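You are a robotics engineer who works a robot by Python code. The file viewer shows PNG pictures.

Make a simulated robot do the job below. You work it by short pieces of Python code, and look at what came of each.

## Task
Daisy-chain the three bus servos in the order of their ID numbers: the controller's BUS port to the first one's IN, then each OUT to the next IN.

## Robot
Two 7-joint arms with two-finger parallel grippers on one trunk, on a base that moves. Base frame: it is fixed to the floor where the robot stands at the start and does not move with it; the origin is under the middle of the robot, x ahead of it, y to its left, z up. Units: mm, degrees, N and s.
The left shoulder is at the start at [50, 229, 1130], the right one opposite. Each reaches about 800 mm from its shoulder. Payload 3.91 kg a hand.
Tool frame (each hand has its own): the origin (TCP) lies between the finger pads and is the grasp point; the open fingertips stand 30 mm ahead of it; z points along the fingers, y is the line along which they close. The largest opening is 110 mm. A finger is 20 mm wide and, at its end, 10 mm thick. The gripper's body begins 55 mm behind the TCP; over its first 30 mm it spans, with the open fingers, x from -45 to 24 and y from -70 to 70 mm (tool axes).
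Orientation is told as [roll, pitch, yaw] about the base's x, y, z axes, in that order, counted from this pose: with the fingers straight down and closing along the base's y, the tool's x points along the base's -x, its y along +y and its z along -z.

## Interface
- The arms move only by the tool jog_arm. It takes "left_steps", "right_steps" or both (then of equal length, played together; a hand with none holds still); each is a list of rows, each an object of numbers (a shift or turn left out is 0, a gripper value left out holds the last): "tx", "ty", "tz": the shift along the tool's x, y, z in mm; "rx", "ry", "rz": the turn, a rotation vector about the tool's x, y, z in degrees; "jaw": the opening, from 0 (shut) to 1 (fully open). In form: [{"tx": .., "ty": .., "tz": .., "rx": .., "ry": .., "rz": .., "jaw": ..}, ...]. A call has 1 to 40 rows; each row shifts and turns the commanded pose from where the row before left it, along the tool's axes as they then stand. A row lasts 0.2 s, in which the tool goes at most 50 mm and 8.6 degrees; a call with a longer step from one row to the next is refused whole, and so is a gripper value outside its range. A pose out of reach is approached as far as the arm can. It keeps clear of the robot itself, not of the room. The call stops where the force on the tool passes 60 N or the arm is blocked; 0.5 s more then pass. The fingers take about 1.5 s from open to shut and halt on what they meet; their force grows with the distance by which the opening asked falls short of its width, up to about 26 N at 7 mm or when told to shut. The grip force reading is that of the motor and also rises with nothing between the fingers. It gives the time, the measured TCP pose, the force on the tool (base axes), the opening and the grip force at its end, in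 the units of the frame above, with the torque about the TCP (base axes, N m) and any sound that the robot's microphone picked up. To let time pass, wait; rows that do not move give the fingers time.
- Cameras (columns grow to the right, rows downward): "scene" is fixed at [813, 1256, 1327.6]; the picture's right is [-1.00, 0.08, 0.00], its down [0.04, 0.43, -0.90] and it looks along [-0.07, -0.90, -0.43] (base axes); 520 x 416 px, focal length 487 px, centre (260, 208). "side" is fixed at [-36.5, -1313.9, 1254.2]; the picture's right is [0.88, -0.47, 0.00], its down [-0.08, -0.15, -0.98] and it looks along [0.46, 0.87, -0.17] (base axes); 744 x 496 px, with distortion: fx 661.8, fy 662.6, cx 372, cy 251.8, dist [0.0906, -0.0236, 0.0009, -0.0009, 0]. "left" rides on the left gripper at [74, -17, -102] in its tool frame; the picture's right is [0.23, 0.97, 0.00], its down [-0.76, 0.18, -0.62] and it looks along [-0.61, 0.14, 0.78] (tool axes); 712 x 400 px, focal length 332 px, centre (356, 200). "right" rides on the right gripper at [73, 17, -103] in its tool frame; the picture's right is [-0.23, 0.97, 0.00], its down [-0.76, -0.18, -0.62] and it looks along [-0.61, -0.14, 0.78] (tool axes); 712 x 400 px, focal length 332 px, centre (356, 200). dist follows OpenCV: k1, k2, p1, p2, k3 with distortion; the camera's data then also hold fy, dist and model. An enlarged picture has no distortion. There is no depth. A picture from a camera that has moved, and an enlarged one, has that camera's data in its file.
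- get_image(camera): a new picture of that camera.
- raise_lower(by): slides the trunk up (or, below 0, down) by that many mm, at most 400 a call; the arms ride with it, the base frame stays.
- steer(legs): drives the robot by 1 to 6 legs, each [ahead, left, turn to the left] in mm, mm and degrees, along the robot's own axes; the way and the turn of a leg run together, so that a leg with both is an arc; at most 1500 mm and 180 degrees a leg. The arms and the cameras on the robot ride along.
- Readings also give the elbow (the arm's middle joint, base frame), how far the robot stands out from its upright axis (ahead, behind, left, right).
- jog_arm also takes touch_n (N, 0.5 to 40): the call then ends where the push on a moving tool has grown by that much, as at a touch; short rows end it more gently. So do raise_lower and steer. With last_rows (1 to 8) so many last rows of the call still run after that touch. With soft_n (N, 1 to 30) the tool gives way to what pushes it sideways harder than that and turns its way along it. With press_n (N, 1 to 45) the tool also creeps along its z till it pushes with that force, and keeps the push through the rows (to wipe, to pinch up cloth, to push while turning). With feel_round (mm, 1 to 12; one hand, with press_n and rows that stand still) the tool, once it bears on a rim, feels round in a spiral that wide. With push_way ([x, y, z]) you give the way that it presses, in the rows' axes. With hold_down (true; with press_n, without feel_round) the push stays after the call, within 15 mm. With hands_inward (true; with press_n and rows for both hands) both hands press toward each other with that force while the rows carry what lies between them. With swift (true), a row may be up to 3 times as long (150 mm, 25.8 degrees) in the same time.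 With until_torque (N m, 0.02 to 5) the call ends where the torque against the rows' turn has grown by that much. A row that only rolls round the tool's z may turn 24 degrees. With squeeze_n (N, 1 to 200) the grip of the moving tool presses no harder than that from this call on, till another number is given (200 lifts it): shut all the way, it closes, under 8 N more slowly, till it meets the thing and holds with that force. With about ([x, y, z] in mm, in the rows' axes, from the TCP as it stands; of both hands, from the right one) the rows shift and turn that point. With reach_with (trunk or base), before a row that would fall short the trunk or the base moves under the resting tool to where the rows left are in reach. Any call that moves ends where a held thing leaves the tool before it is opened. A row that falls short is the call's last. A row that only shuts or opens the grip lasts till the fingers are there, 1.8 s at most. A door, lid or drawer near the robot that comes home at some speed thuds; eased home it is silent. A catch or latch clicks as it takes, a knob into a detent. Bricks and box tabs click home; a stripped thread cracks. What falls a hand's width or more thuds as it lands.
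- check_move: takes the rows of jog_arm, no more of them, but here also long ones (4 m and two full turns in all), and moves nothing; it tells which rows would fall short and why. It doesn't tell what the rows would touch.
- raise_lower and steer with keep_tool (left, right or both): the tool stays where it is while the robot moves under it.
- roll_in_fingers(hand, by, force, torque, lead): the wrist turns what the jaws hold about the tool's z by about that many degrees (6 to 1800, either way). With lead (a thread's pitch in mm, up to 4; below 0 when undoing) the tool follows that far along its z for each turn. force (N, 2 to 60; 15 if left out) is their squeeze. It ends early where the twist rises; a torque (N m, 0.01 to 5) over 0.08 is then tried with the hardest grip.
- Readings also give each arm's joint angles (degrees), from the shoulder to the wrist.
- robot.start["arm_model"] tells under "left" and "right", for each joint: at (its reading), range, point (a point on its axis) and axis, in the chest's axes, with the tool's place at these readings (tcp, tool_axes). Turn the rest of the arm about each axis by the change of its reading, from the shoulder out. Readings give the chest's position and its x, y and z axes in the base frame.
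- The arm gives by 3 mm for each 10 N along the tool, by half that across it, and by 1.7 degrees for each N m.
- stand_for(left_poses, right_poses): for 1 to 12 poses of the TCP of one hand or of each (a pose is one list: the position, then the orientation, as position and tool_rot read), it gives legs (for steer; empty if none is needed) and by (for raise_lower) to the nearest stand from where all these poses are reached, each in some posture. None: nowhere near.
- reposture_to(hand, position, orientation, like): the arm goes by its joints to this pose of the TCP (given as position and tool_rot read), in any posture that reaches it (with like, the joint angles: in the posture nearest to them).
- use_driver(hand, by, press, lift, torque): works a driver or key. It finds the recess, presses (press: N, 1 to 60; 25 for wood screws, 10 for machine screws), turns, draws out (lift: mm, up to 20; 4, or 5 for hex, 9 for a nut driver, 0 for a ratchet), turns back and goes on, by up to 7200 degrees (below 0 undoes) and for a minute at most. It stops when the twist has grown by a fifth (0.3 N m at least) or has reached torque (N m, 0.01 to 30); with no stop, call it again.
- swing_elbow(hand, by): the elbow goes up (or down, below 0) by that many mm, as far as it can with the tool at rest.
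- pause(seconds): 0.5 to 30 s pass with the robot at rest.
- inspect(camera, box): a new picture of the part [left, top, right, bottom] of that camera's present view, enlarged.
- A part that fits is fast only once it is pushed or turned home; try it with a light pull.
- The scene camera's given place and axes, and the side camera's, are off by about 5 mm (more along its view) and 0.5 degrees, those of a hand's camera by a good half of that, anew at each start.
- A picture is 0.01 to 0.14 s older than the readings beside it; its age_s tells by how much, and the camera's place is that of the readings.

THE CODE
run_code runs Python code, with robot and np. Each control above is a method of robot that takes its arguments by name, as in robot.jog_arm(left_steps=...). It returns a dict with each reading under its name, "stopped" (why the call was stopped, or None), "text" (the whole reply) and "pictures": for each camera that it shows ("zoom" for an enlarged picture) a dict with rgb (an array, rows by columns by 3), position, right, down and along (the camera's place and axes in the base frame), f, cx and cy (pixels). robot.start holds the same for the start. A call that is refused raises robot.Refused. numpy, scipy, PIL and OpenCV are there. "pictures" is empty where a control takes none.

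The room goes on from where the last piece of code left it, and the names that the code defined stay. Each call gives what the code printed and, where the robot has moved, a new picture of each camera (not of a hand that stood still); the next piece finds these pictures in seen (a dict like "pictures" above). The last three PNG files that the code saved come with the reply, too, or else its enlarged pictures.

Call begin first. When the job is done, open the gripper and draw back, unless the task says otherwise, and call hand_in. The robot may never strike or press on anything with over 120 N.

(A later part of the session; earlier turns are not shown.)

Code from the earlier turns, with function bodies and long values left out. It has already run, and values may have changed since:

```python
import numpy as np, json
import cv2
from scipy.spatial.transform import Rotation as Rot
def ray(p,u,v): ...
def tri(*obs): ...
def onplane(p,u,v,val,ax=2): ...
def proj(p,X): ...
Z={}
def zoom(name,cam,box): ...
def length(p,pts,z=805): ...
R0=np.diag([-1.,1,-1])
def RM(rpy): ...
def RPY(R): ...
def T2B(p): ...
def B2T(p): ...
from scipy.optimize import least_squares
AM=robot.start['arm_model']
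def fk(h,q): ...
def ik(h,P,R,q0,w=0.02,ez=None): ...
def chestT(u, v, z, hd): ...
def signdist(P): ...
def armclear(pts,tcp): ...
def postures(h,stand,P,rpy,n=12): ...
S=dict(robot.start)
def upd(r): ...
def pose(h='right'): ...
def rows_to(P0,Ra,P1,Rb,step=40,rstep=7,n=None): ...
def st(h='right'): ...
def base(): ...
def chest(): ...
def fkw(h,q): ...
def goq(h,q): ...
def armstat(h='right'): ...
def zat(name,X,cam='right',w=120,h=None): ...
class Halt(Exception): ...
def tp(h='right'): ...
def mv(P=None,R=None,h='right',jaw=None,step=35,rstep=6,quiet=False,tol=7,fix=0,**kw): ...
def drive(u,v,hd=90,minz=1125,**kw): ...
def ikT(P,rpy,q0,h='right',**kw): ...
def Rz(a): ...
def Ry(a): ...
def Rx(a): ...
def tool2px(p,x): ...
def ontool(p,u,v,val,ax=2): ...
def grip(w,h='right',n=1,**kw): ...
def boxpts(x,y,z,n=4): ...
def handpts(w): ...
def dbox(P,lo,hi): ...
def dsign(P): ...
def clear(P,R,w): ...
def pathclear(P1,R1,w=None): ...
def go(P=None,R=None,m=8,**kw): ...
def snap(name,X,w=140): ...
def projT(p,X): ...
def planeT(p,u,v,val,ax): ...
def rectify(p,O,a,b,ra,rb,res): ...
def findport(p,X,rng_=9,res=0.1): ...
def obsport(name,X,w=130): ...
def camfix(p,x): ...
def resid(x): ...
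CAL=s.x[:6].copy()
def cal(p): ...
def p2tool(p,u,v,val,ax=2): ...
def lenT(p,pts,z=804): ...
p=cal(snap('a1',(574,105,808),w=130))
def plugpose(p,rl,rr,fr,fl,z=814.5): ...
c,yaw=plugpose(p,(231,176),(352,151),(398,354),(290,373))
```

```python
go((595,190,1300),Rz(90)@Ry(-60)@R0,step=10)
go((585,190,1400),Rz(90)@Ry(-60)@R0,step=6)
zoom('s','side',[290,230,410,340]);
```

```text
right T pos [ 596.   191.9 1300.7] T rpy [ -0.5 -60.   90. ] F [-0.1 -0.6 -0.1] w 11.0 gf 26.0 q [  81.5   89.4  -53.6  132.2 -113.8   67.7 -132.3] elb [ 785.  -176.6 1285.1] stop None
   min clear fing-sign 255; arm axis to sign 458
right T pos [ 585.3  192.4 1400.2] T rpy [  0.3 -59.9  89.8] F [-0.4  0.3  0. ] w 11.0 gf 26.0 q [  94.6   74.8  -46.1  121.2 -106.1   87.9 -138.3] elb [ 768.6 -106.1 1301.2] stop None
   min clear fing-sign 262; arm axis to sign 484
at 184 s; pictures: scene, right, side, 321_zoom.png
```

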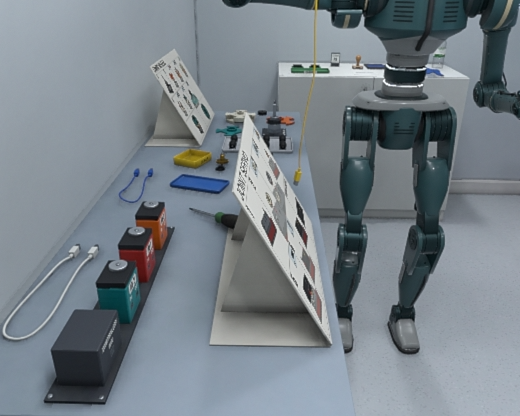

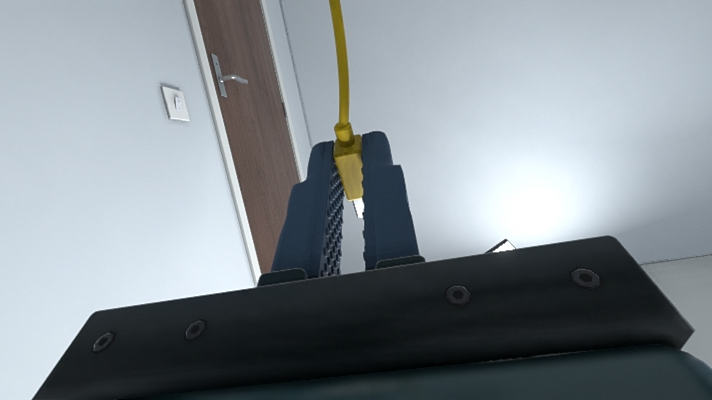

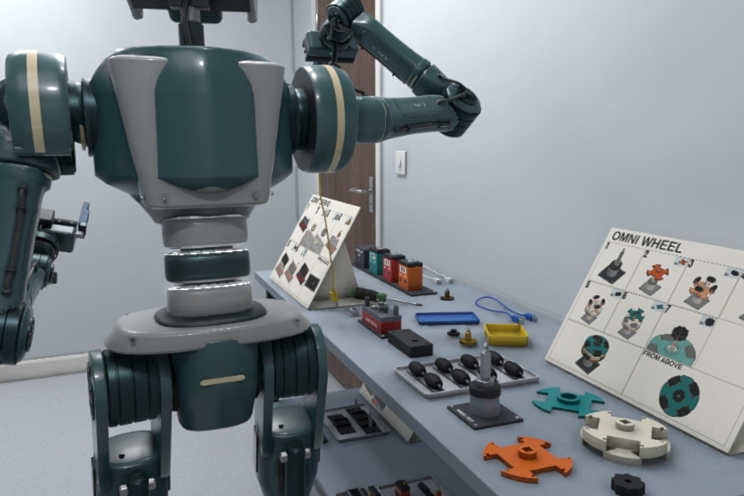

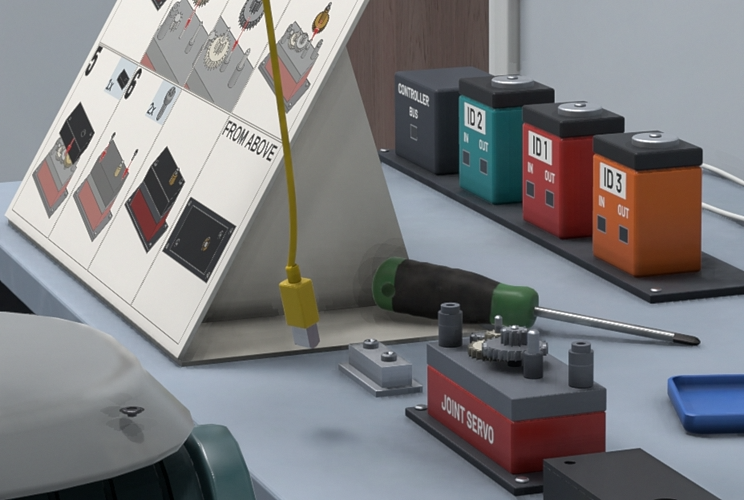

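```python
drive(100,-250)
def margin(h,q):
    lo,hi=np.array(AM[h]['range']).T;return np.minimum(q-lo,hi-q).min()
def Rhor(az,roll=0,dip=0):
    # tool z along azimuth az (table frame), dipping by dip; roll 0: camera (tool x) below
    return Rz(az)@Ry(-90+dip)@R0@Rz(roll)
print(Rhor(0))
c=B2T(S['chest position'])
Pr=c+[150,480,-140]
qr,e=ikT(Pr,(0,0,-135),[80,60,-70,100,-90,100,110]);print(qr,e)
Rr=RM((0,0,-135));nose=Pr+Rr@[-30,0,24]
for roll in (0,90,-90):
    Rl=Rhor(45,roll);ql,e=ikT(nose-Rl[:,2]*25,Rl,S['left_joint angles'],h='left');print(roll,ql,e,B2T(fkw('left',ql)[2][3]))
```

```text
base T [ 104.4 -252.6] hd 90.19999999999999 chest [ 106.  -254.3 1277.3] travel [-498.0, 5.0] out [473.0, 295.0, 341.0, 593.0]
right T pos [ 447.4  190.1 1400.1] T rpy [  0.2 -59.9  89.8] F [ 0.9  0.4 -0.1] w 11.0 gf 25.9 q [  94.6   74.8  -46.1  121.2 -106.1   87.8 -138.3] elb [ 632.5 -107.3 1298.3] stop None
[[-0.  0.  1.]
 [ 0.  1.  0.]
 [-1.  0. -0.]]
[ 85.   35.5 -74.2  95.7 -92.8 103.2 104.6] 0.002944358638985461
0 [  8.1  -3.  -40.4 113.4   9.3 -31.6  -4.9] 0.008599787141952964 [ -94.4 -146.2  973.6]
90 [ 23.6  11.  -56.  113.4 -12.4 -32.2 -53.9] 0.012897814539660494 [-166.2  -72.1  999.9]
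-90 [ -4.8 -22.  -27.2 113.4  26.6 -39.3  46.1] 0.011025388914082947 [   1.5 -210.6  992.8]
at 189 s; pictures: scene, right, left, side
```

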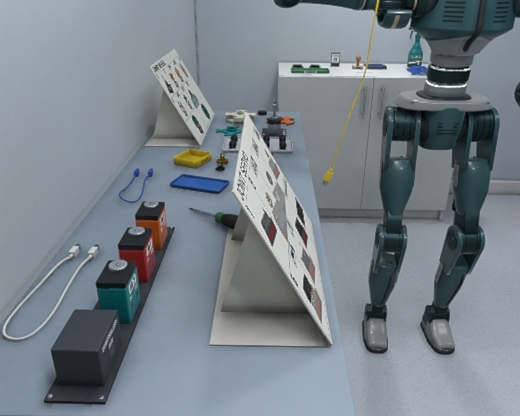

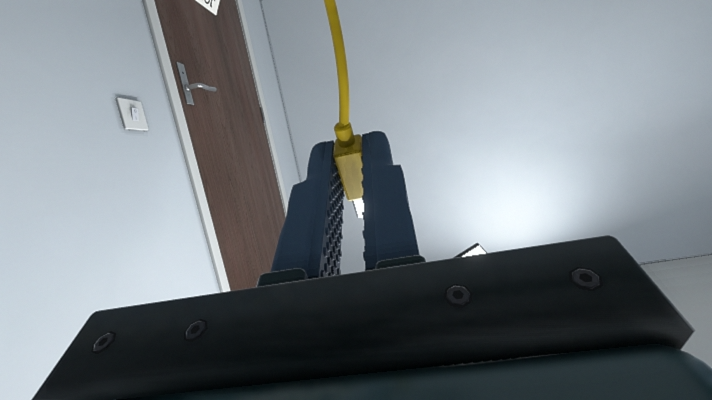

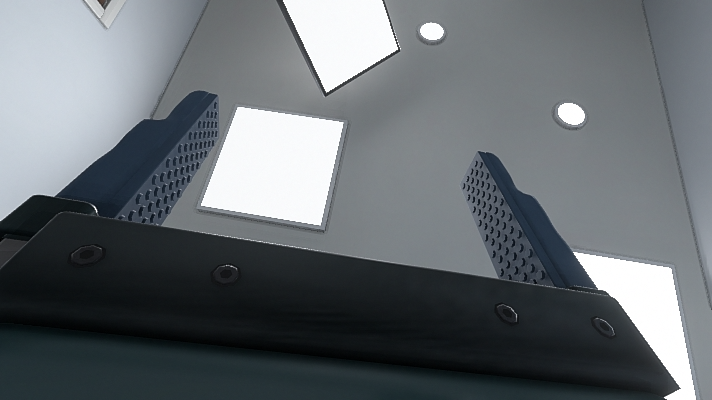

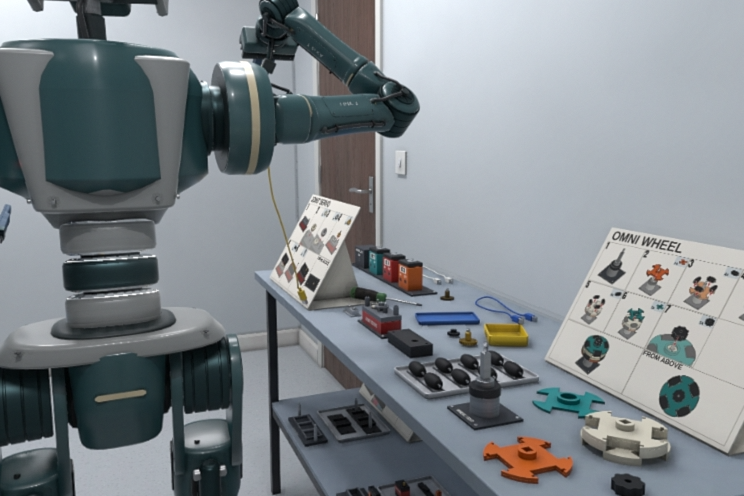

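```python
def yellowpos():
    p=robot.get_image(camera='scene')['pictures']['scene'];a=p['rgb'].astype(int)[120:230,300:400]
    m=(a[...,0]>120)&(a[...,1]>100)&(a[...,2]<70);m=cv2.erode(m.astype(np.uint8),np.ones((3,3),np.uint8))
    ys,xs=np.nonzero(m);return (xs.mean()+300).round(1) if len(xs) else None
for k in range(3):
    o=[]
    for i in range(4):
        upd(robot.pause(seconds=0.5));o.append(yellowpos())
    print(S['time_s'],o);upd(robot.pause(seconds=8))
```

```text
193.1 [np.float64(350.5), np.float64(352.6), np.float64(354.1), np.float64(355.7)]
203.1 [np.float64(359.0), np.float64(359.0), np.float64(358.9), np.float64(359.1)]
213.1 [np.float64(359.0), np.float64(359.0), np.float64(359.0), np.float64(359.0)]
at 221 s; pictures: scene, side
```

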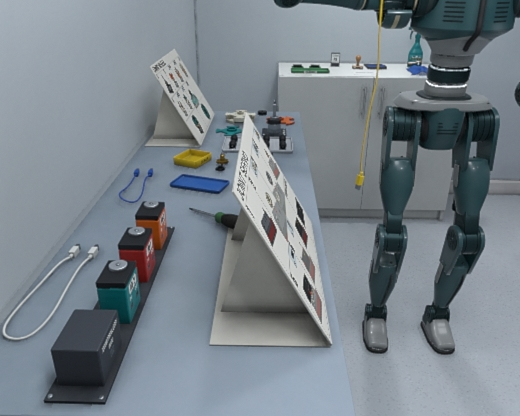

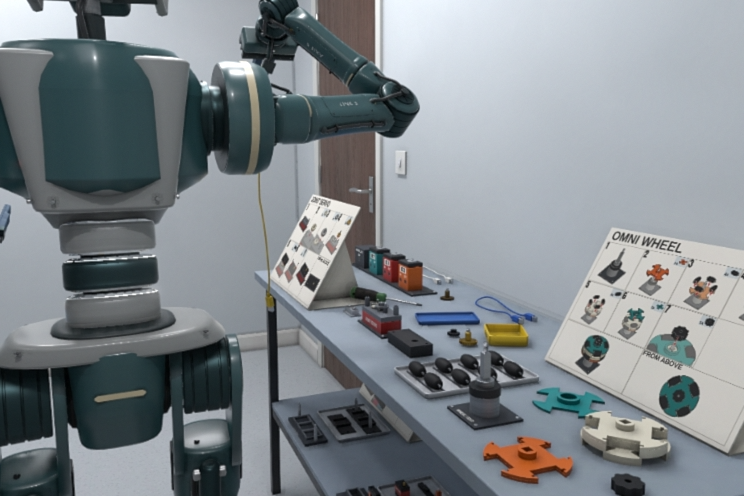

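```python
go((330,220,1280),Rz(90)@Ry(-40)@R0,step=20)
go(Pr,(0,0,80),step=20)
go(Pr,(0,0,-30),rstep=8)
go(Pr,(0,0,-135),rstep=8,fix=1)
upd(robot.pause(seconds=3))
def zt(name,x,w=130,h='right'):
    P,R=tp(h);p=zat(name,P+R@np.array(x,float),cam=h,w=w);p['P'],p['R']=pose(h);return p
p=cal(zt('h',(-5,0,22),w=170))
```

```text
right T pos [ 329.4  217.4 1280.4] T rpy [ -0.1 -40.1  90.1] F [-0.1  0.1  0.3] w 11.0 gf 26.0 q [  89.4   53.7  -58.1  121.3 -111.1   99.4 -120.8] elb [ 575.6   -6.4 1288.2] stop None
   min clear fing-sign 417; arm axis to sign 421
right T pos [ 256.   226.8 1136.2] T rpy [-0.   0.1 79.9] F [ 0.2 -0.3 -0.3] w 11.0 gf 26.2 q [  85.4   35.3  -75.    95.3  -92.5  102.7 -110.5] elb [ 498.5   60.  1261.6] stop None
   min clear body-table 392; arm axis to sign 397
right T pos [ 255.8  227.  1137.5] T rpy [ -0.1   0.2 -29.7] F [-0.2 -0.1  0. ] w 11.1 gf 25.8 q [ 88.2  35.8 -77.9  95.5 -90.3 100.9  -0.6] elb [ 500.5   58.9 1269.1] stop None
   min clear body-table 391; arm axis to sign 400
right T pos [ 253.6  227.3 1137.7] T rpy [   0.5    0.1 -134.7] F [-0.8  0.1 -0.6] w 11.1 gf 26.3 q [ 88.5  35.3 -78.9  95.  -90.3 100.8 104.5] elb [ 498.6   63.5 1275.4] stop None
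   min clear body-table 392; arm axis to sign 402
at 236 s; pictures: scene, right, side, 364_zoom.png
```

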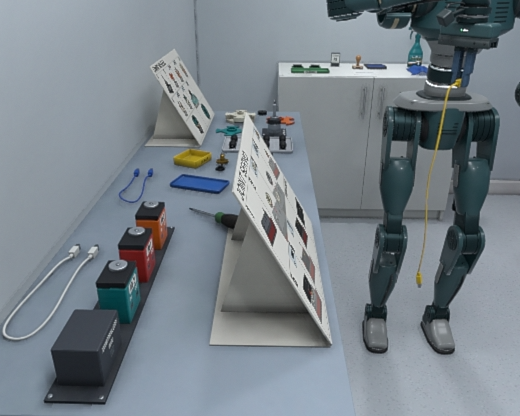

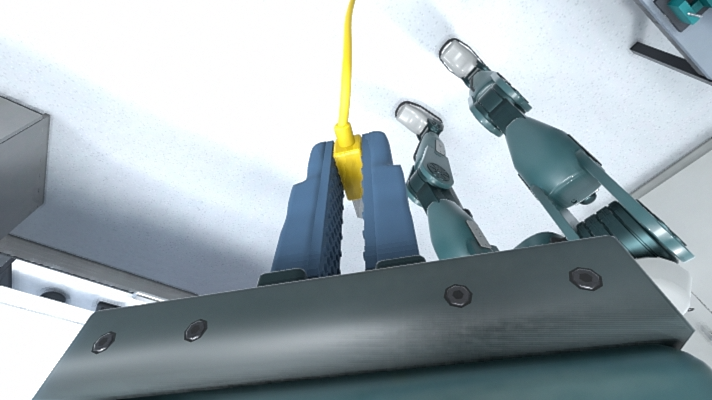

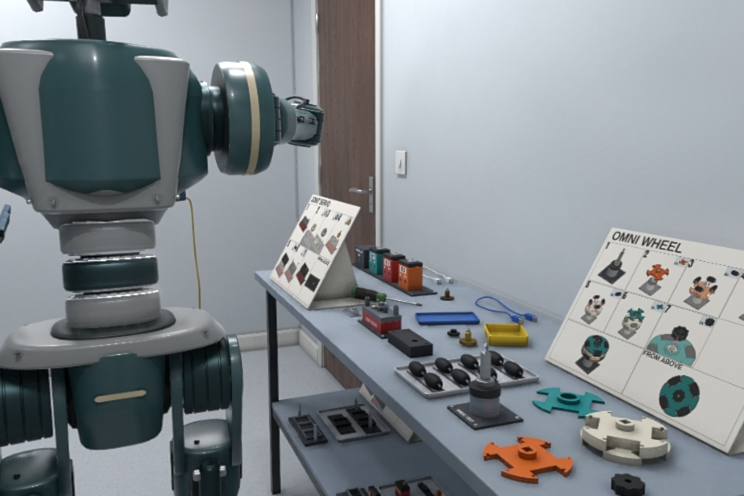

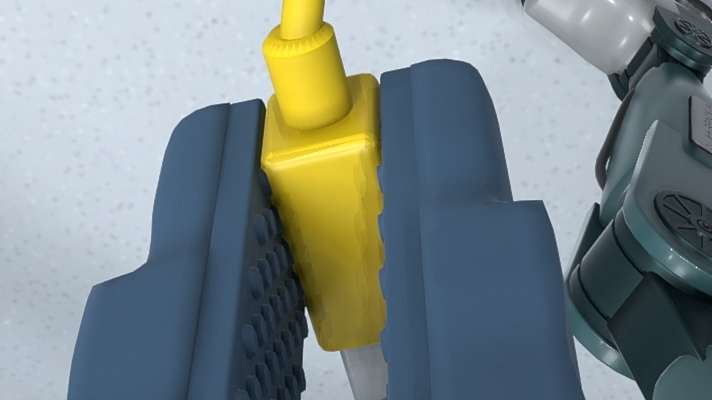

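```python
print([p2tool(p,*a,16.7) for a in [(263,163),(378,143),(326,350)]],p2tool(p,360,74,30.5))
def lmv(P,R,**kw): return mv(P,R,h='left',**kw)
P,R=tp();tip=P+R@[-29.5,0,23.8]
Rl=np.column_stack([R[:,2],-R[:,1],R[:,0]]);print(np.linalg.det(Rl),Rl)
lmv(tip-Rl[:,2]*(30+110),Rl,jaw=0.25)
lmv(tip-Rl[:,2]*(30+30),Rl,fix=1)
zt('hl',(0,0,50),w=170,h='left');zt('h',(-40,0,22),w=170);
```

```text
[array([ 8.6, -3.6, 16.7]), array([ 8.3,  7.9, 16.7]), array([-15.7,  -3. ,  16.7])] [ 9.   6.2 30.5]
0.9999999999999999 [[ 0.  -0.7  0.7]
 [-0.   0.7  0.7]
 [-1.  -0.   0. ]]
left T pos [ 132.7  106.6 1117.3] T rpy [-93.  -89.6 138.1] F [-0.5  0.3 -0.2] w 27.9 gf 0.0 q [ -3.3  16.2 -40.7 135.4   5.  -31.8   6.1] elb [-196.5 -206.6  974. ] stop None
left T pos [ 192.4  163.8 1111.3] T rpy [-103.1  -89.5  148.1] F [-0.4 -0.6 -0.7] w 27.9 gf 0.1 q [  7.1   5.3 -43.2 120.4   4.4 -31.6   5.4] elb [-136.3 -153.5  974.3] stop None
at 240 s; pictures: scene, left, side, 372_zoom.png, 374_zoom.png
```

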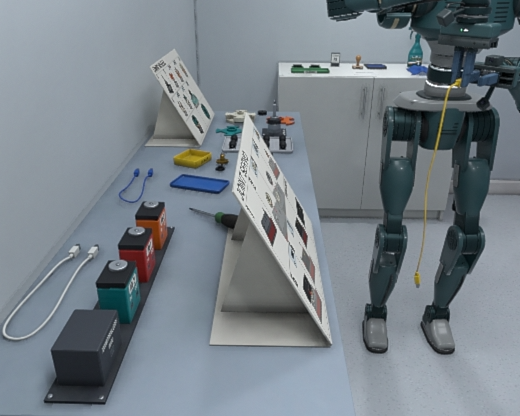

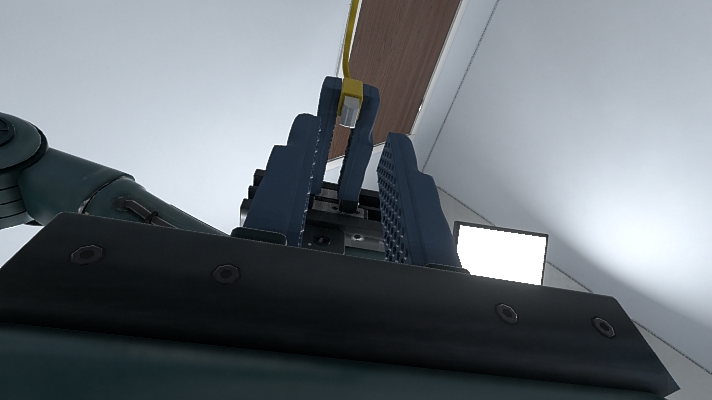

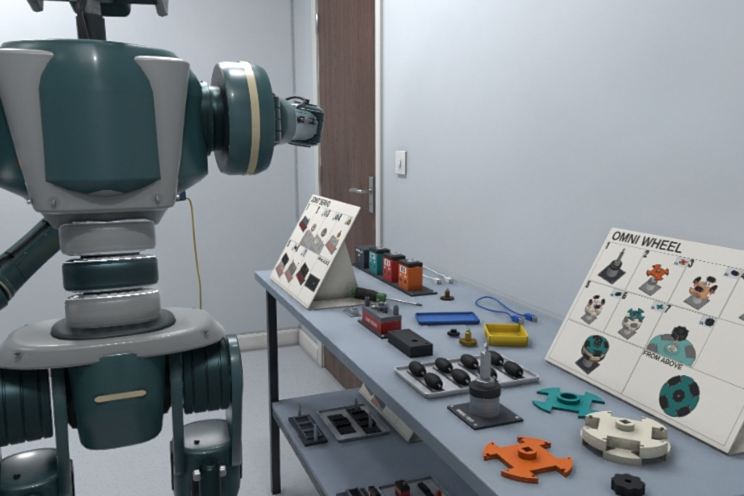

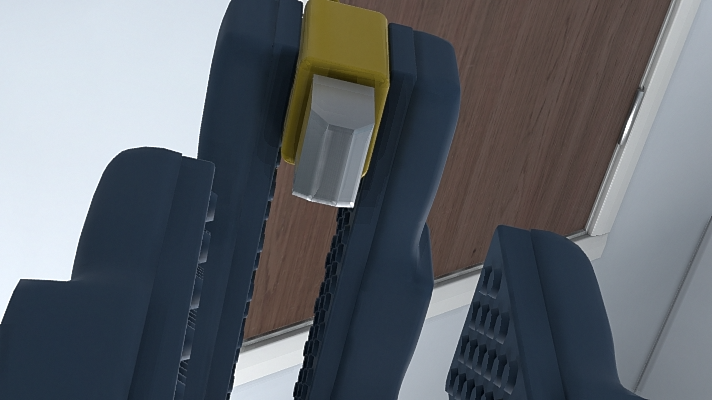

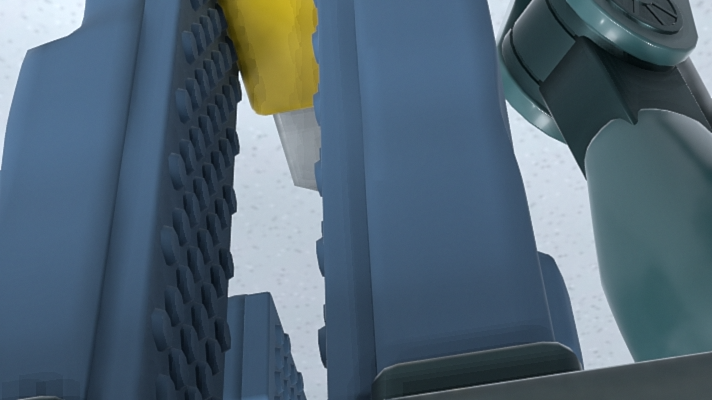

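```python
CAL[1]-=2.0
q=Z['hl']
a,b=p2tool(q,214,162,30),p2tool(q,499,226,30);print(a,b,p2tool(q,446,392,30))
CALL=np.zeros(6);CALL[:3]=np.array([9.7,0,30])-(a+b)/2;print(CALL)
def call(p): return camfix(p,CALL)
q=call(q);Pl,Rl_=tp('left');print('pred tip',Rl_.T@(tip-Pl))
print('tip face',p2tool(q,337,167,60),'front face bottom edge',p2tool(q,344,72,74))
pr=cal(Z['h'])
print('left fingertip corner seen from right',p2tool(pr,271,293,13.8),p2tool(pr,229,297,13.8))
P,R=tp();print('pred',[R.T@(Pl+Rl_@[-10,y,30]-P) for y in (14,24)])
```

```text
[ 10.4 -17.3  30. ] [10.1 13.2 30. ] [-11.4  13.3  30. ]
[-0.5  2.   0.   0.   0.   0. ]
pred tip [-2.5  1.2 59. ]
tip face [-1.3 -0.2 60. ] front face bottom edge [ 5.5 -0.9 74. ]
left fingertip corner seen from right [-40.4  -9.4  13.8] [-39.9 -14.5  13.8]
pred [array([-58.5, -12.7,  16.2]), array([-58.5, -22.7,  16.2])]
at 240 s; pictures: none, as the robot has not moved
```

```python
Pl,Rl_=tp('left')
lmv(Pl+Rl_@[-2,-0.3,39.5],Rl,step=8,touch_n=4)
q=call(zt('hl',(0,0,28),w=130,h='left'));zt('h',(-25,0,22),w=130);
```

```text
left T pos [ 220.   191.3 1113. ] T rpy [-115.2  -89.4  160.9] F [-0.8  0.1  0.1] w 27.9 gf 0.0 q [ 11.3  -0.4 -43.4 112.3   3.2 -30.5   5.2] elb [-105.3 -130.5  973.6] stop None
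at 242 s; pictures: scene, left, side, 379_zoom.png, 381_zoom.png
```

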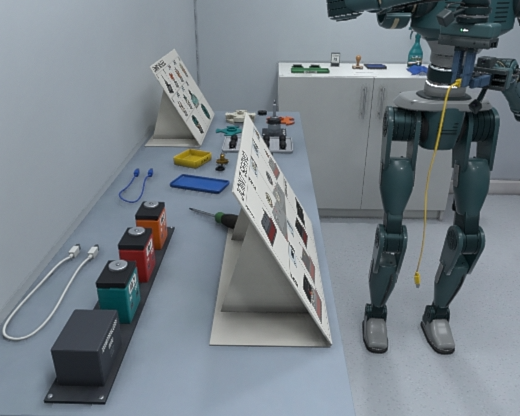

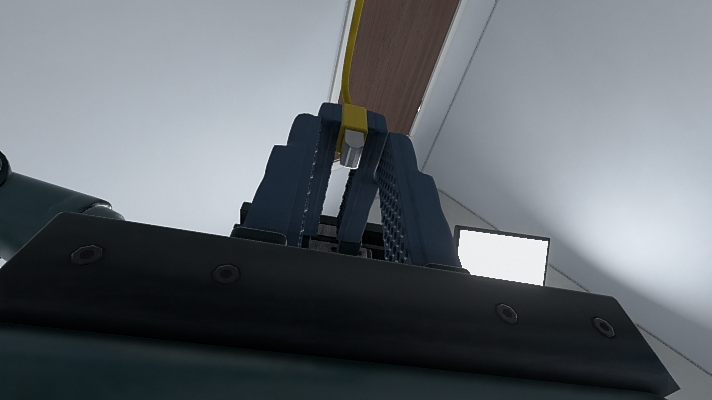

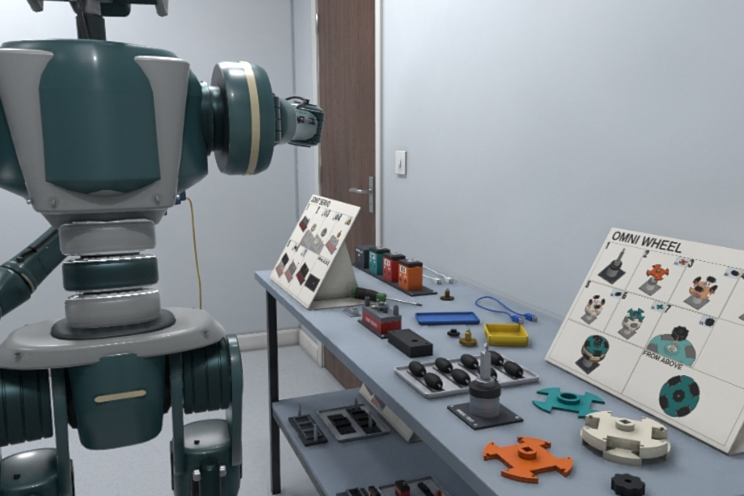

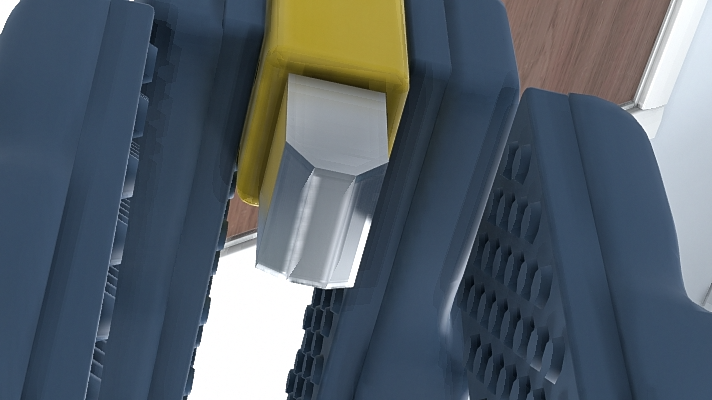

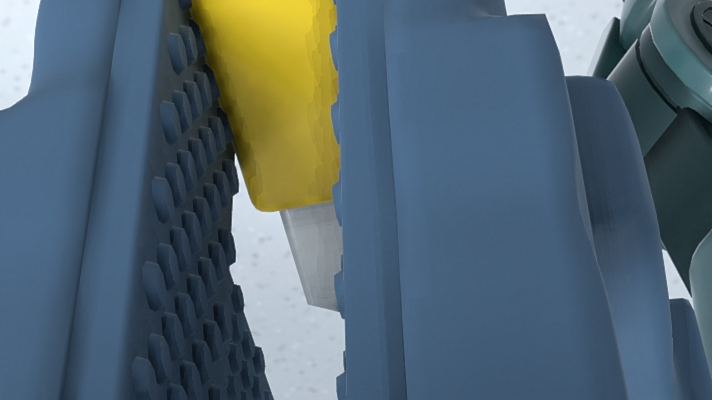

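```python
print([p2tool(q,*a,6,0) for a in [(288,73),(385,93),(315,168),(355,175)]])
q0=call(Z['hl']) if False else None
print([p2tool(q,*a,19.5) for a in [(315,168),(355,175),(288,277),(326,287)]])
grip(0,h='left',n=3);st('right')
q=call(zt('hl',(0,0,28),w=130,h='left'))
```

```text
[array([ 6. , -5.1, 34.4]), array([ 6. ,  3.1, 34.5]), array([ 6. , -2.6, 19.7]), array([ 6. ,  0.5, 19.9])]
[array([ 6.1, -2.6, 19.5]), array([ 6.2,  0.5, 19.5]), array([-3.9, -2.6, 19.5]), array([-4.1,  0.6, 19.5])]
left T pos [ 219.8  191.5 1113. ] T rpy [-112.7  -89.4  158.5] F [-1.1  1.3  0.6] w 7.0 gf 26.2 q [ 11.3  -0.4 -43.4 112.3   3.1 -30.5   5.3] elb [-104.5 -133.   979.1] stop None
right T pos [ 254.   227.2 1137.6] T rpy [   0.6    0.  -134.6] F [ 1.6 -0.8 -0.9] w 11.0 gf 25.5 q [ 88.5  35.4 -78.9  95.1 -90.2 100.8 104.4] elb [ 498.6   63.5 1275.4] stop None
at 243 s; pictures: scene, left, side, 385_zoom.png
```

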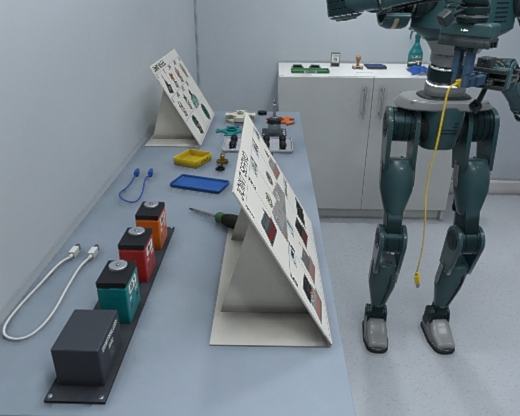

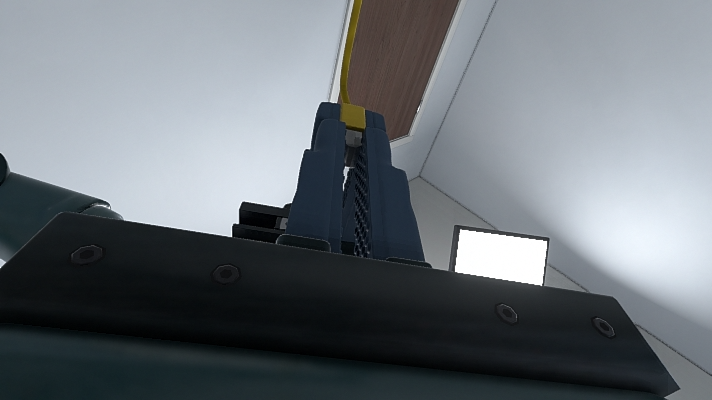

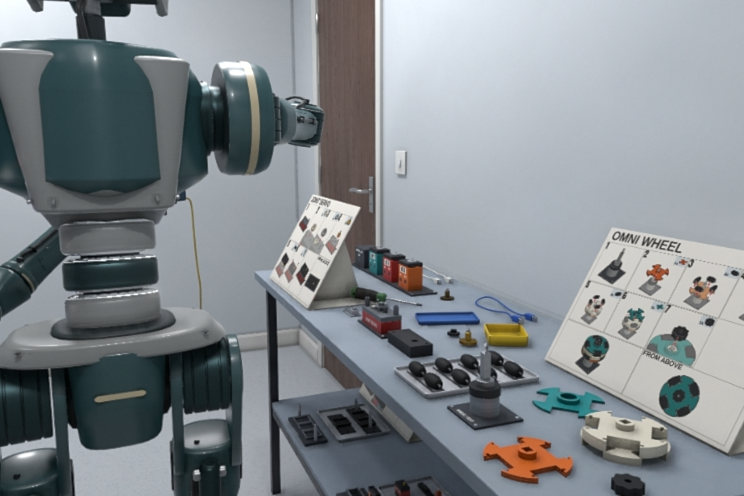

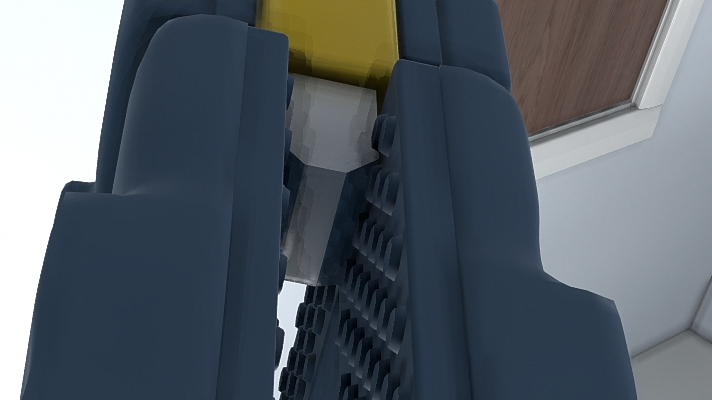

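```python
grip(34)
P,R=tp();go(P+[0,0,35],R,step=10)
st('left')
go(P+[150,-60,35],(0,0,-110))
zt('hl',(0,0,40),w=170,h='left');
```

```text
right T pos [ 253.9  227.3 1137.7] T rpy [   0.5    0.  -135.1] F [ 0.3  0.7 -0.4] w 34.0 gf 0.1 q [ 88.5  35.4 -78.9  95.1 -90.2 100.8 104.9] elb [ 498.6   63.5 1275.4] stop None
right T pos [ 256.   225.1 1173.2] T rpy [   0.5    0.  -135.1] F [0.5 0.5 1.3] w 34.0 gf 0.1 q [ 93.5  35.1 -79.5  93.9 -86.1 102.8 104.9] elb [ 493.9   60.8 1297.1] stop None
   min clear body-table 392; arm axis to sign 415
left T pos [ 219.5  190.8 1112.2] T rpy [-105.1  -89.5  150.7] F [-0.2 -0.2 -0.3] w 7.0 gf 26.2 q [ 11.4  -0.2 -43.6 112.3   3.  -30.5   5.6] elb [-106.6 -128.6  977.6] stop None
right T pos [ 404.   167.9 1171.7] T rpy [  -0.1    0.2 -110. ] F [-0.1 -0.3 -0.7] w 34.0 gf 0.1 q [ 91.5  63.4 -76.4 109.3 -84.3 103.6  66.9] elb [ 605.6  -47.9 1285.2] stop None
   min clear cam-sign 320; arm axis to sign 427
at 247 s; pictures: scene, right, left, side, 393_zoom.png
```

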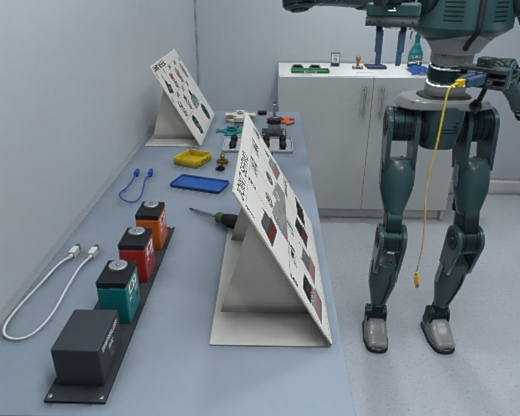

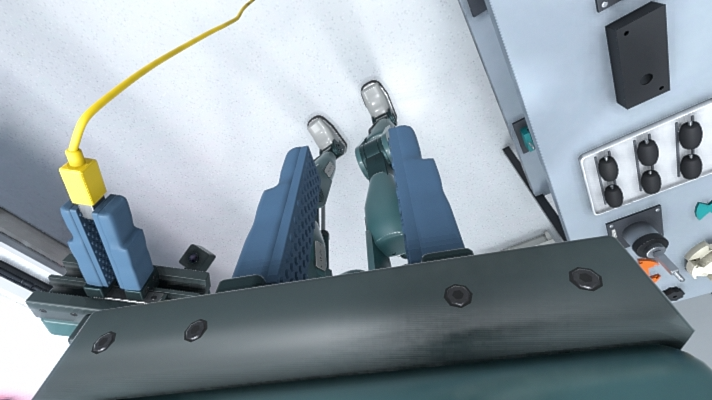

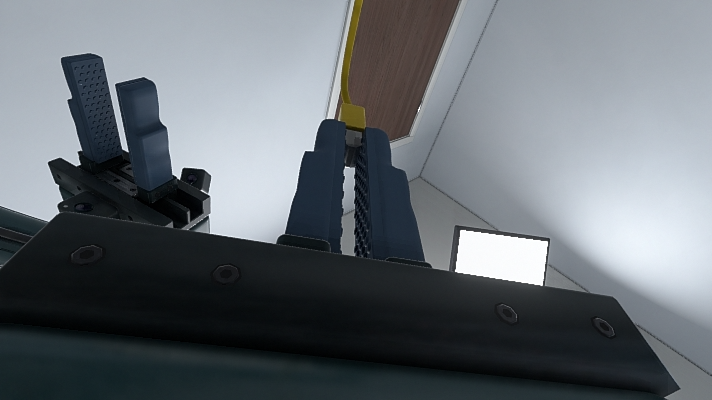

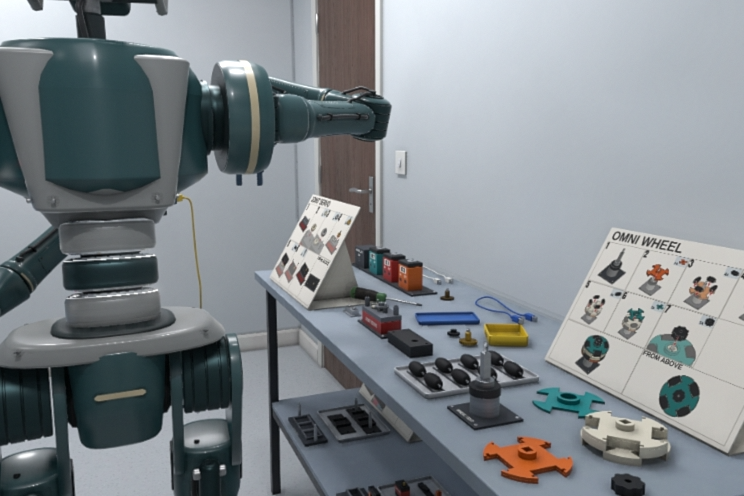

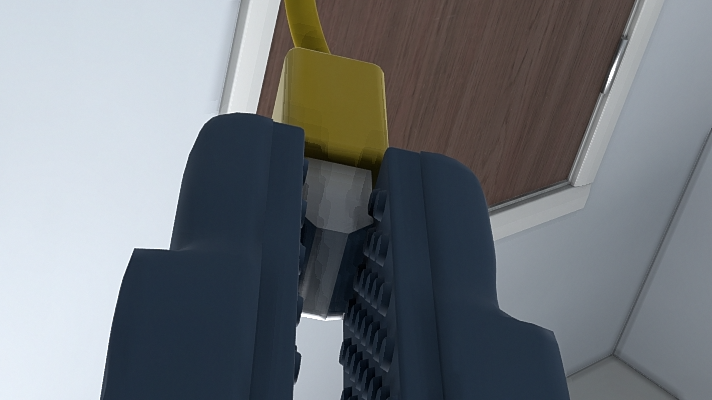

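```python
lmv((190,260,1450),Rhor(60,0,0),step=20)
go((400,150,1050),(0,0,-85))
go((330,200,930),Rhor(100,180),rstep=5)
upd(robot.pause(seconds=8))
zoom('c','scene',[380,100,500,196]);zoom('s','side',[150,230,270,310]);
```

```text
left T pos [ 190.1  260.2 1451.8] T rpy [ -7.2 -89.7  67.4] F [ 0.5  0.9 -0.3] w 7.0 gf 25.6 q [ 69.8 -12.1 -32.1 103.1   6.7 -78.2  24.8] elb [ -48.3   85.8 1189.6] stop None
right T pos [ 401.1  148.6 1050.9] T rpy [  0.2   0.  -84.4] F [-0.1  0.7  0.3] w 34.0 gf 0.0 q [ 79.   66.7 -84.3 115.4 -95.9  88.1  43.3] elb [ 615.8  -64.1 1250.8] stop None
   min clear fing-jservo 270; arm axis to sign 395
right T pos [327.4 201.7 927.6] T rpy [ -60.6   89.3 -141. ] F [0.2 0.8 0.1] w 34.0 gf 0.0 q [ -17.6   17.5  -10.3  103.2 -136.    -8.5  -29.9] elb [ 427.8 -273.7  990. ] stop None
   min clear body-table 82; arm axis to sign 396
at 267 s; pictures: scene, right, left, side, 402_zoom.png, 403_zoom.png
```

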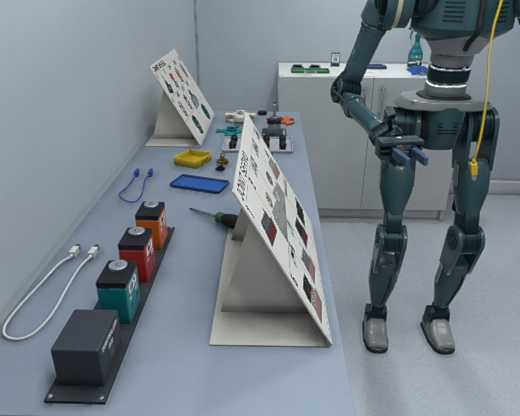

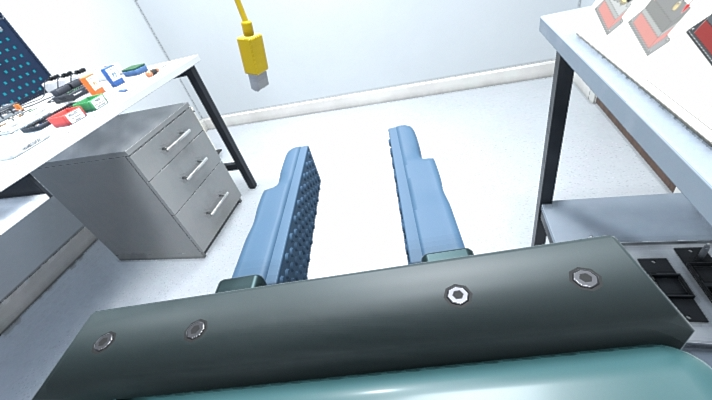

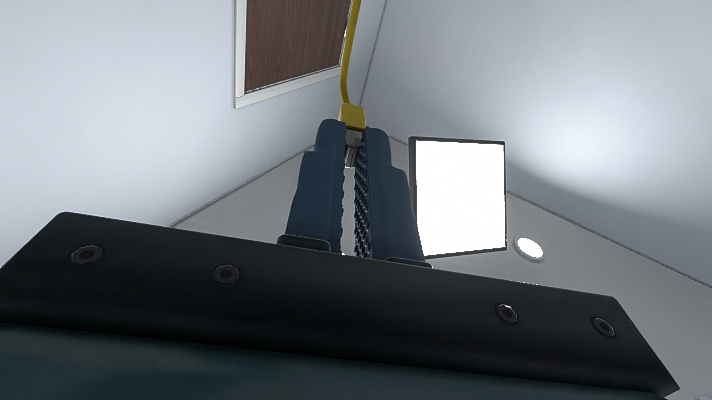

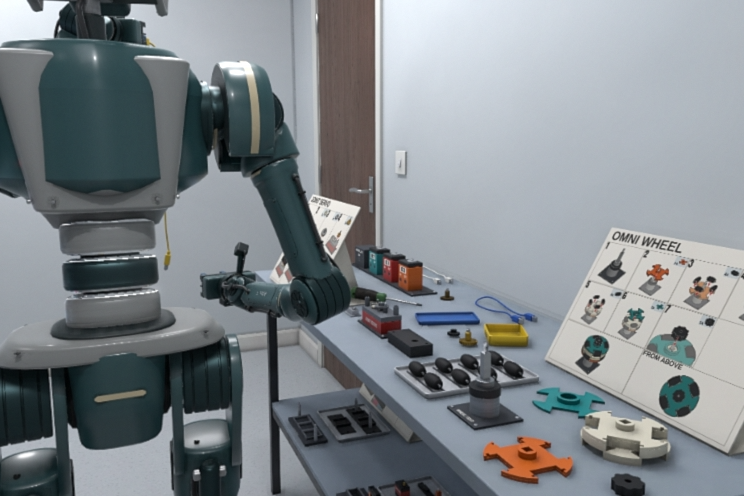

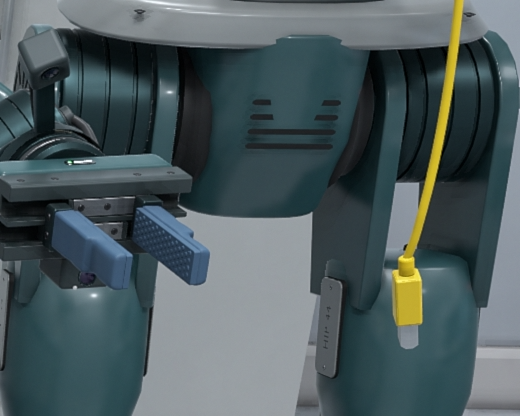

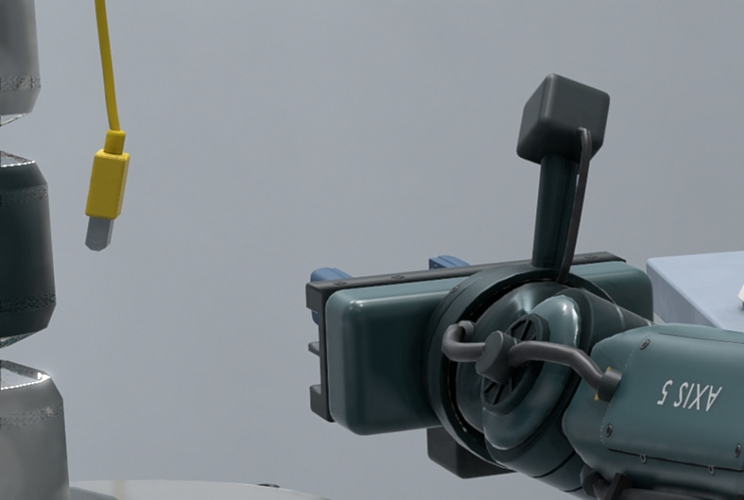

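```python
X,e=tri((Z['c'],407,298),(cal(seen['right']),254,56));X=B2T(X);print(X,e)
Rr=Rhor(100,180)
go(X-Rr[:,2]*85+[0,0,-5],Rr,jaw=0.6);v1=cal(snap('v1',X,w=130))
Rr=Rhor(135,180)
go(X-Rr[:,2]*85+[0,0,-5],Rr);v2=cal(snap('v2',X,w=130))
```

```text
[236.8 343.1 952.1] [5.1 5.1]
right T pos [251.8 258.1 949.2] T rpy [96.7 89.5 16.7] F [-0.4 -0.6  0.7] w 65.8 gf 0.1 q [  -7.6    0.8   -9.7   97.9 -141.1    0.2  -40. ] elb [ 335.7 -224.2  970.5] stop None
   min clear body-table 80; arm axis to sign 410
right T pos [297.  282.6 946.8] T rpy [-171.9   89.6  143.2] F [-0.5 -0.4  0.2] w 65.8 gf 0.1 q [  35.5   49.4  -72.8   79.9 -142.3  -32.5   18.2] elb [ 559.1  -70.1 1106.8] stop None
   min clear body-table 99; arm axis to sign 261
at 269 s; pictures: scene, right, side, 408_zoom.png, 412_zoom.png
```

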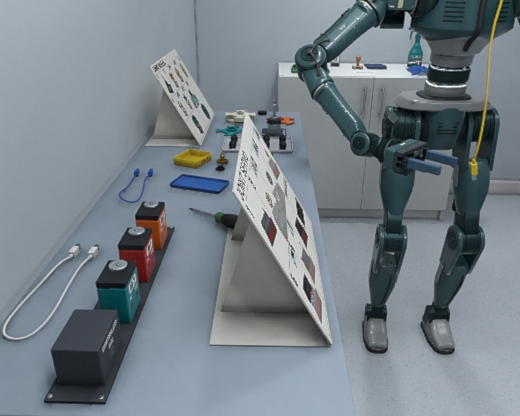

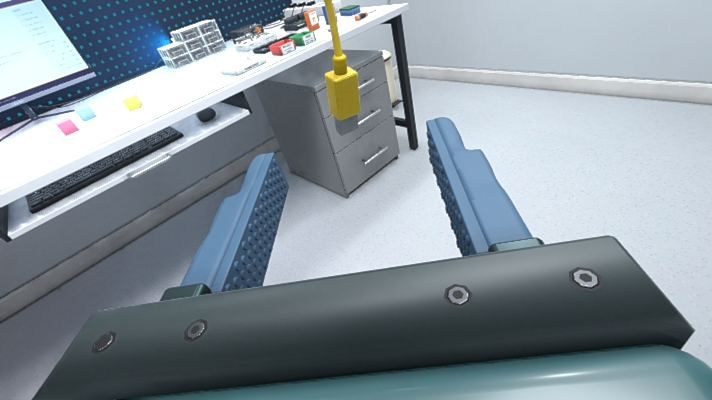

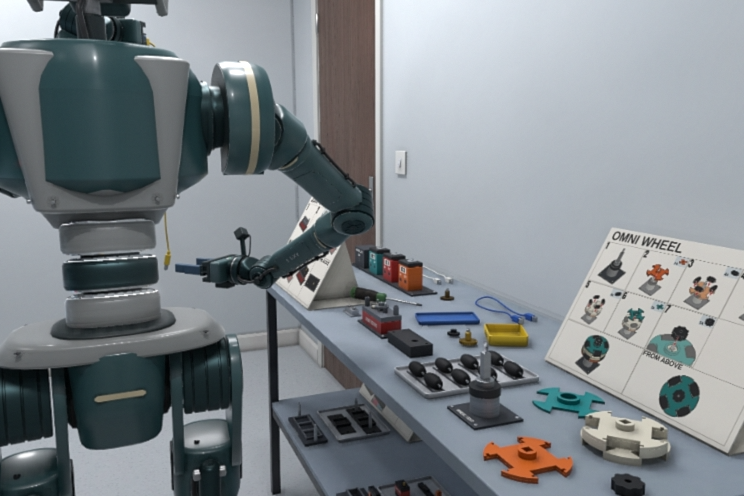

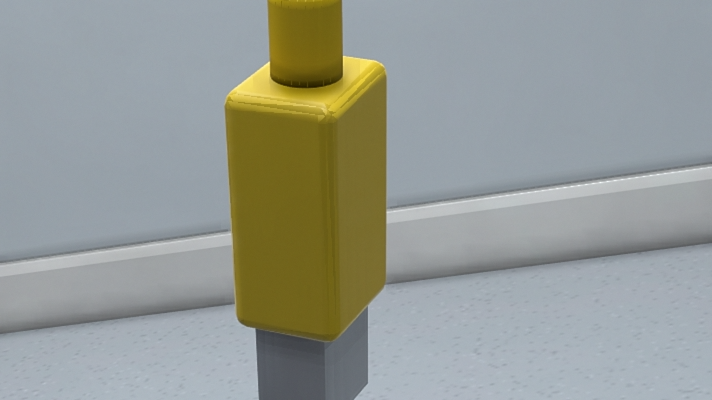

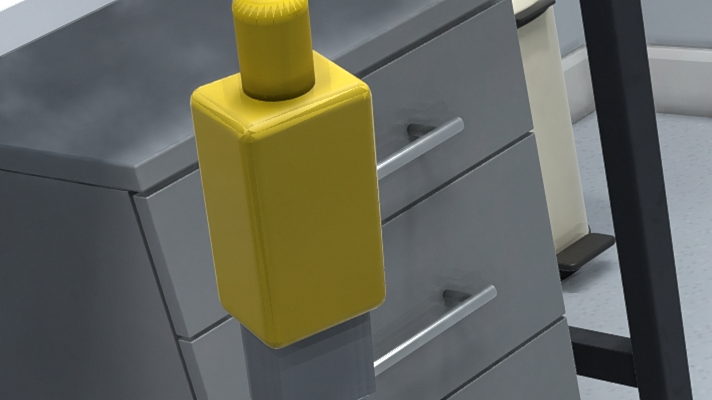

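```python
def fitplug(obs,X0,R0_,dims=(12.2,7.1,5.7)):
    # obs: (picture,[(signs a,w,t),(u,v)]...) ; plug frame columns a (to nose), w (wide), t (thin)
    def f(x):
        R=R0_@Rot.from_rotvec(x[3:6]).as_matrix();e=[]
        for k,(p,L) in enumerate(obs):
            off=np.zeros(2) if k==len(obs)-1 else x[6+2*k:8+2*k]
            for sg,uv in L:
                e+=list((projT(p,x[:3]+R@(np.array(sg)*dims))[0]+off-uv))
        return np.concatenate([e,x[6:]*0.15])
    s=least_squares(f,np.concatenate([X0,np.zeros(3+2*(len(obs)-1))]));R=R0_@Rot.from_rotvec(s.x[3:6]).as_matrix()
    print('rms px',np.sqrt(np.mean(s.fun**2)).round(1),'centre',s.x[:3],'off',s.x[6:]);return s.x[:3],R
A1=[(225,98),(329,114),(386,65),(239,324),(333,342),(386,287)];A2=[(192,94),(246,138),(371,88),(222,304),(275,349),(385,302)]
Q=np.array([B2T(tri((v1,*a),(v2,*b))[0]) for a,b in zip(A1,A2)]);print(Q,np.linalg.norm(Q[0]-Q[1]),np.linalg.norm(Q[2]-Q[1]),np.linalg.norm(Q[4]-Q[1]))
def frame(a,w):
    a=a/np.linalg.norm(a);w=w-a*(w@a);w/=np.linalg.norm(w);return np.column_stack([a,w,np.cross(a,w)])
F=frame(Q[3:].mean(0)-Q[:3].mean(0),Q[2]+Q[5]-Q[1]-Q[4]);stt=np.sign((Q[1]-Q[0])@F[:,2])
sg=[(-1,-1,-stt),(-1,-1,stt),(-1,1,stt),(1,-1,-stt),(1,-1,stt),(1,1,stt)]
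C,F=fitplug([(v1,list(zip(sg,A1))),(v2,list(zip(sg,A2)))],(Q[0]+Q[5])/2,F)
with np.printoptions(precision=2): print(F,np.degrees(np.arctan2(F[1,2],F[0,2])))
```

```text
[[230.6 332.4 971.1]
 [241.2 329.4 968.9]
 [244.3 343.3 968.4]
 [225.9 332.1 948. ]
 [236.2 329.9 945.7]
 [239.5 343.  945.2]] 11.280397289377708 14.228808607132398 23.766960550495575
rms px 1.5 centre [231.9 340.  956.2] off [ 18.7 -17.6]
[[-0.21  0.22  0.95]
 [ 0.01  0.97 -0.23]
 [-0.98 -0.04 -0.21]] -13.467516141247804
at 269 s; pictures: none, as the robot has not moved
```

```python
Rr=Rhor(115,180)
go(C-Rr[:,2]*130+[0,0,-5],Rr)
lmv((190,260,1450),Rhor(60,55,0),rstep=4)
upd(robot.pause(seconds=12))
zoom('c','scene',[400,110,520,206]);
```

```text
right T pos [286.7 222.1 949.4] T rpy [ 26.   89.7 -39.1] F [-0.6  0.   0.4] w 65.8 gf 0.1 q [  -4.1   36.5  -29.7  102.2 -116.1  -12.1  -34.2] elb [ 512.8 -203.1 1023. ] stop None
   min clear body-table 97; arm axis to sign 371
left T pos [ 190.2  259.3 1448.1] T rpy [ 89.8 -35.2 -29.9] F [ 0.9 -0.8 -1.3] w 7.0 gf 26.2 q [ 81.7   3.  -47.3 103.6  17.  -74.   -9.9] elb [-126.2  106.3 1244.8] stop None
at 286 s; pictures: scene, right, left, side, 419_zoom.png
```

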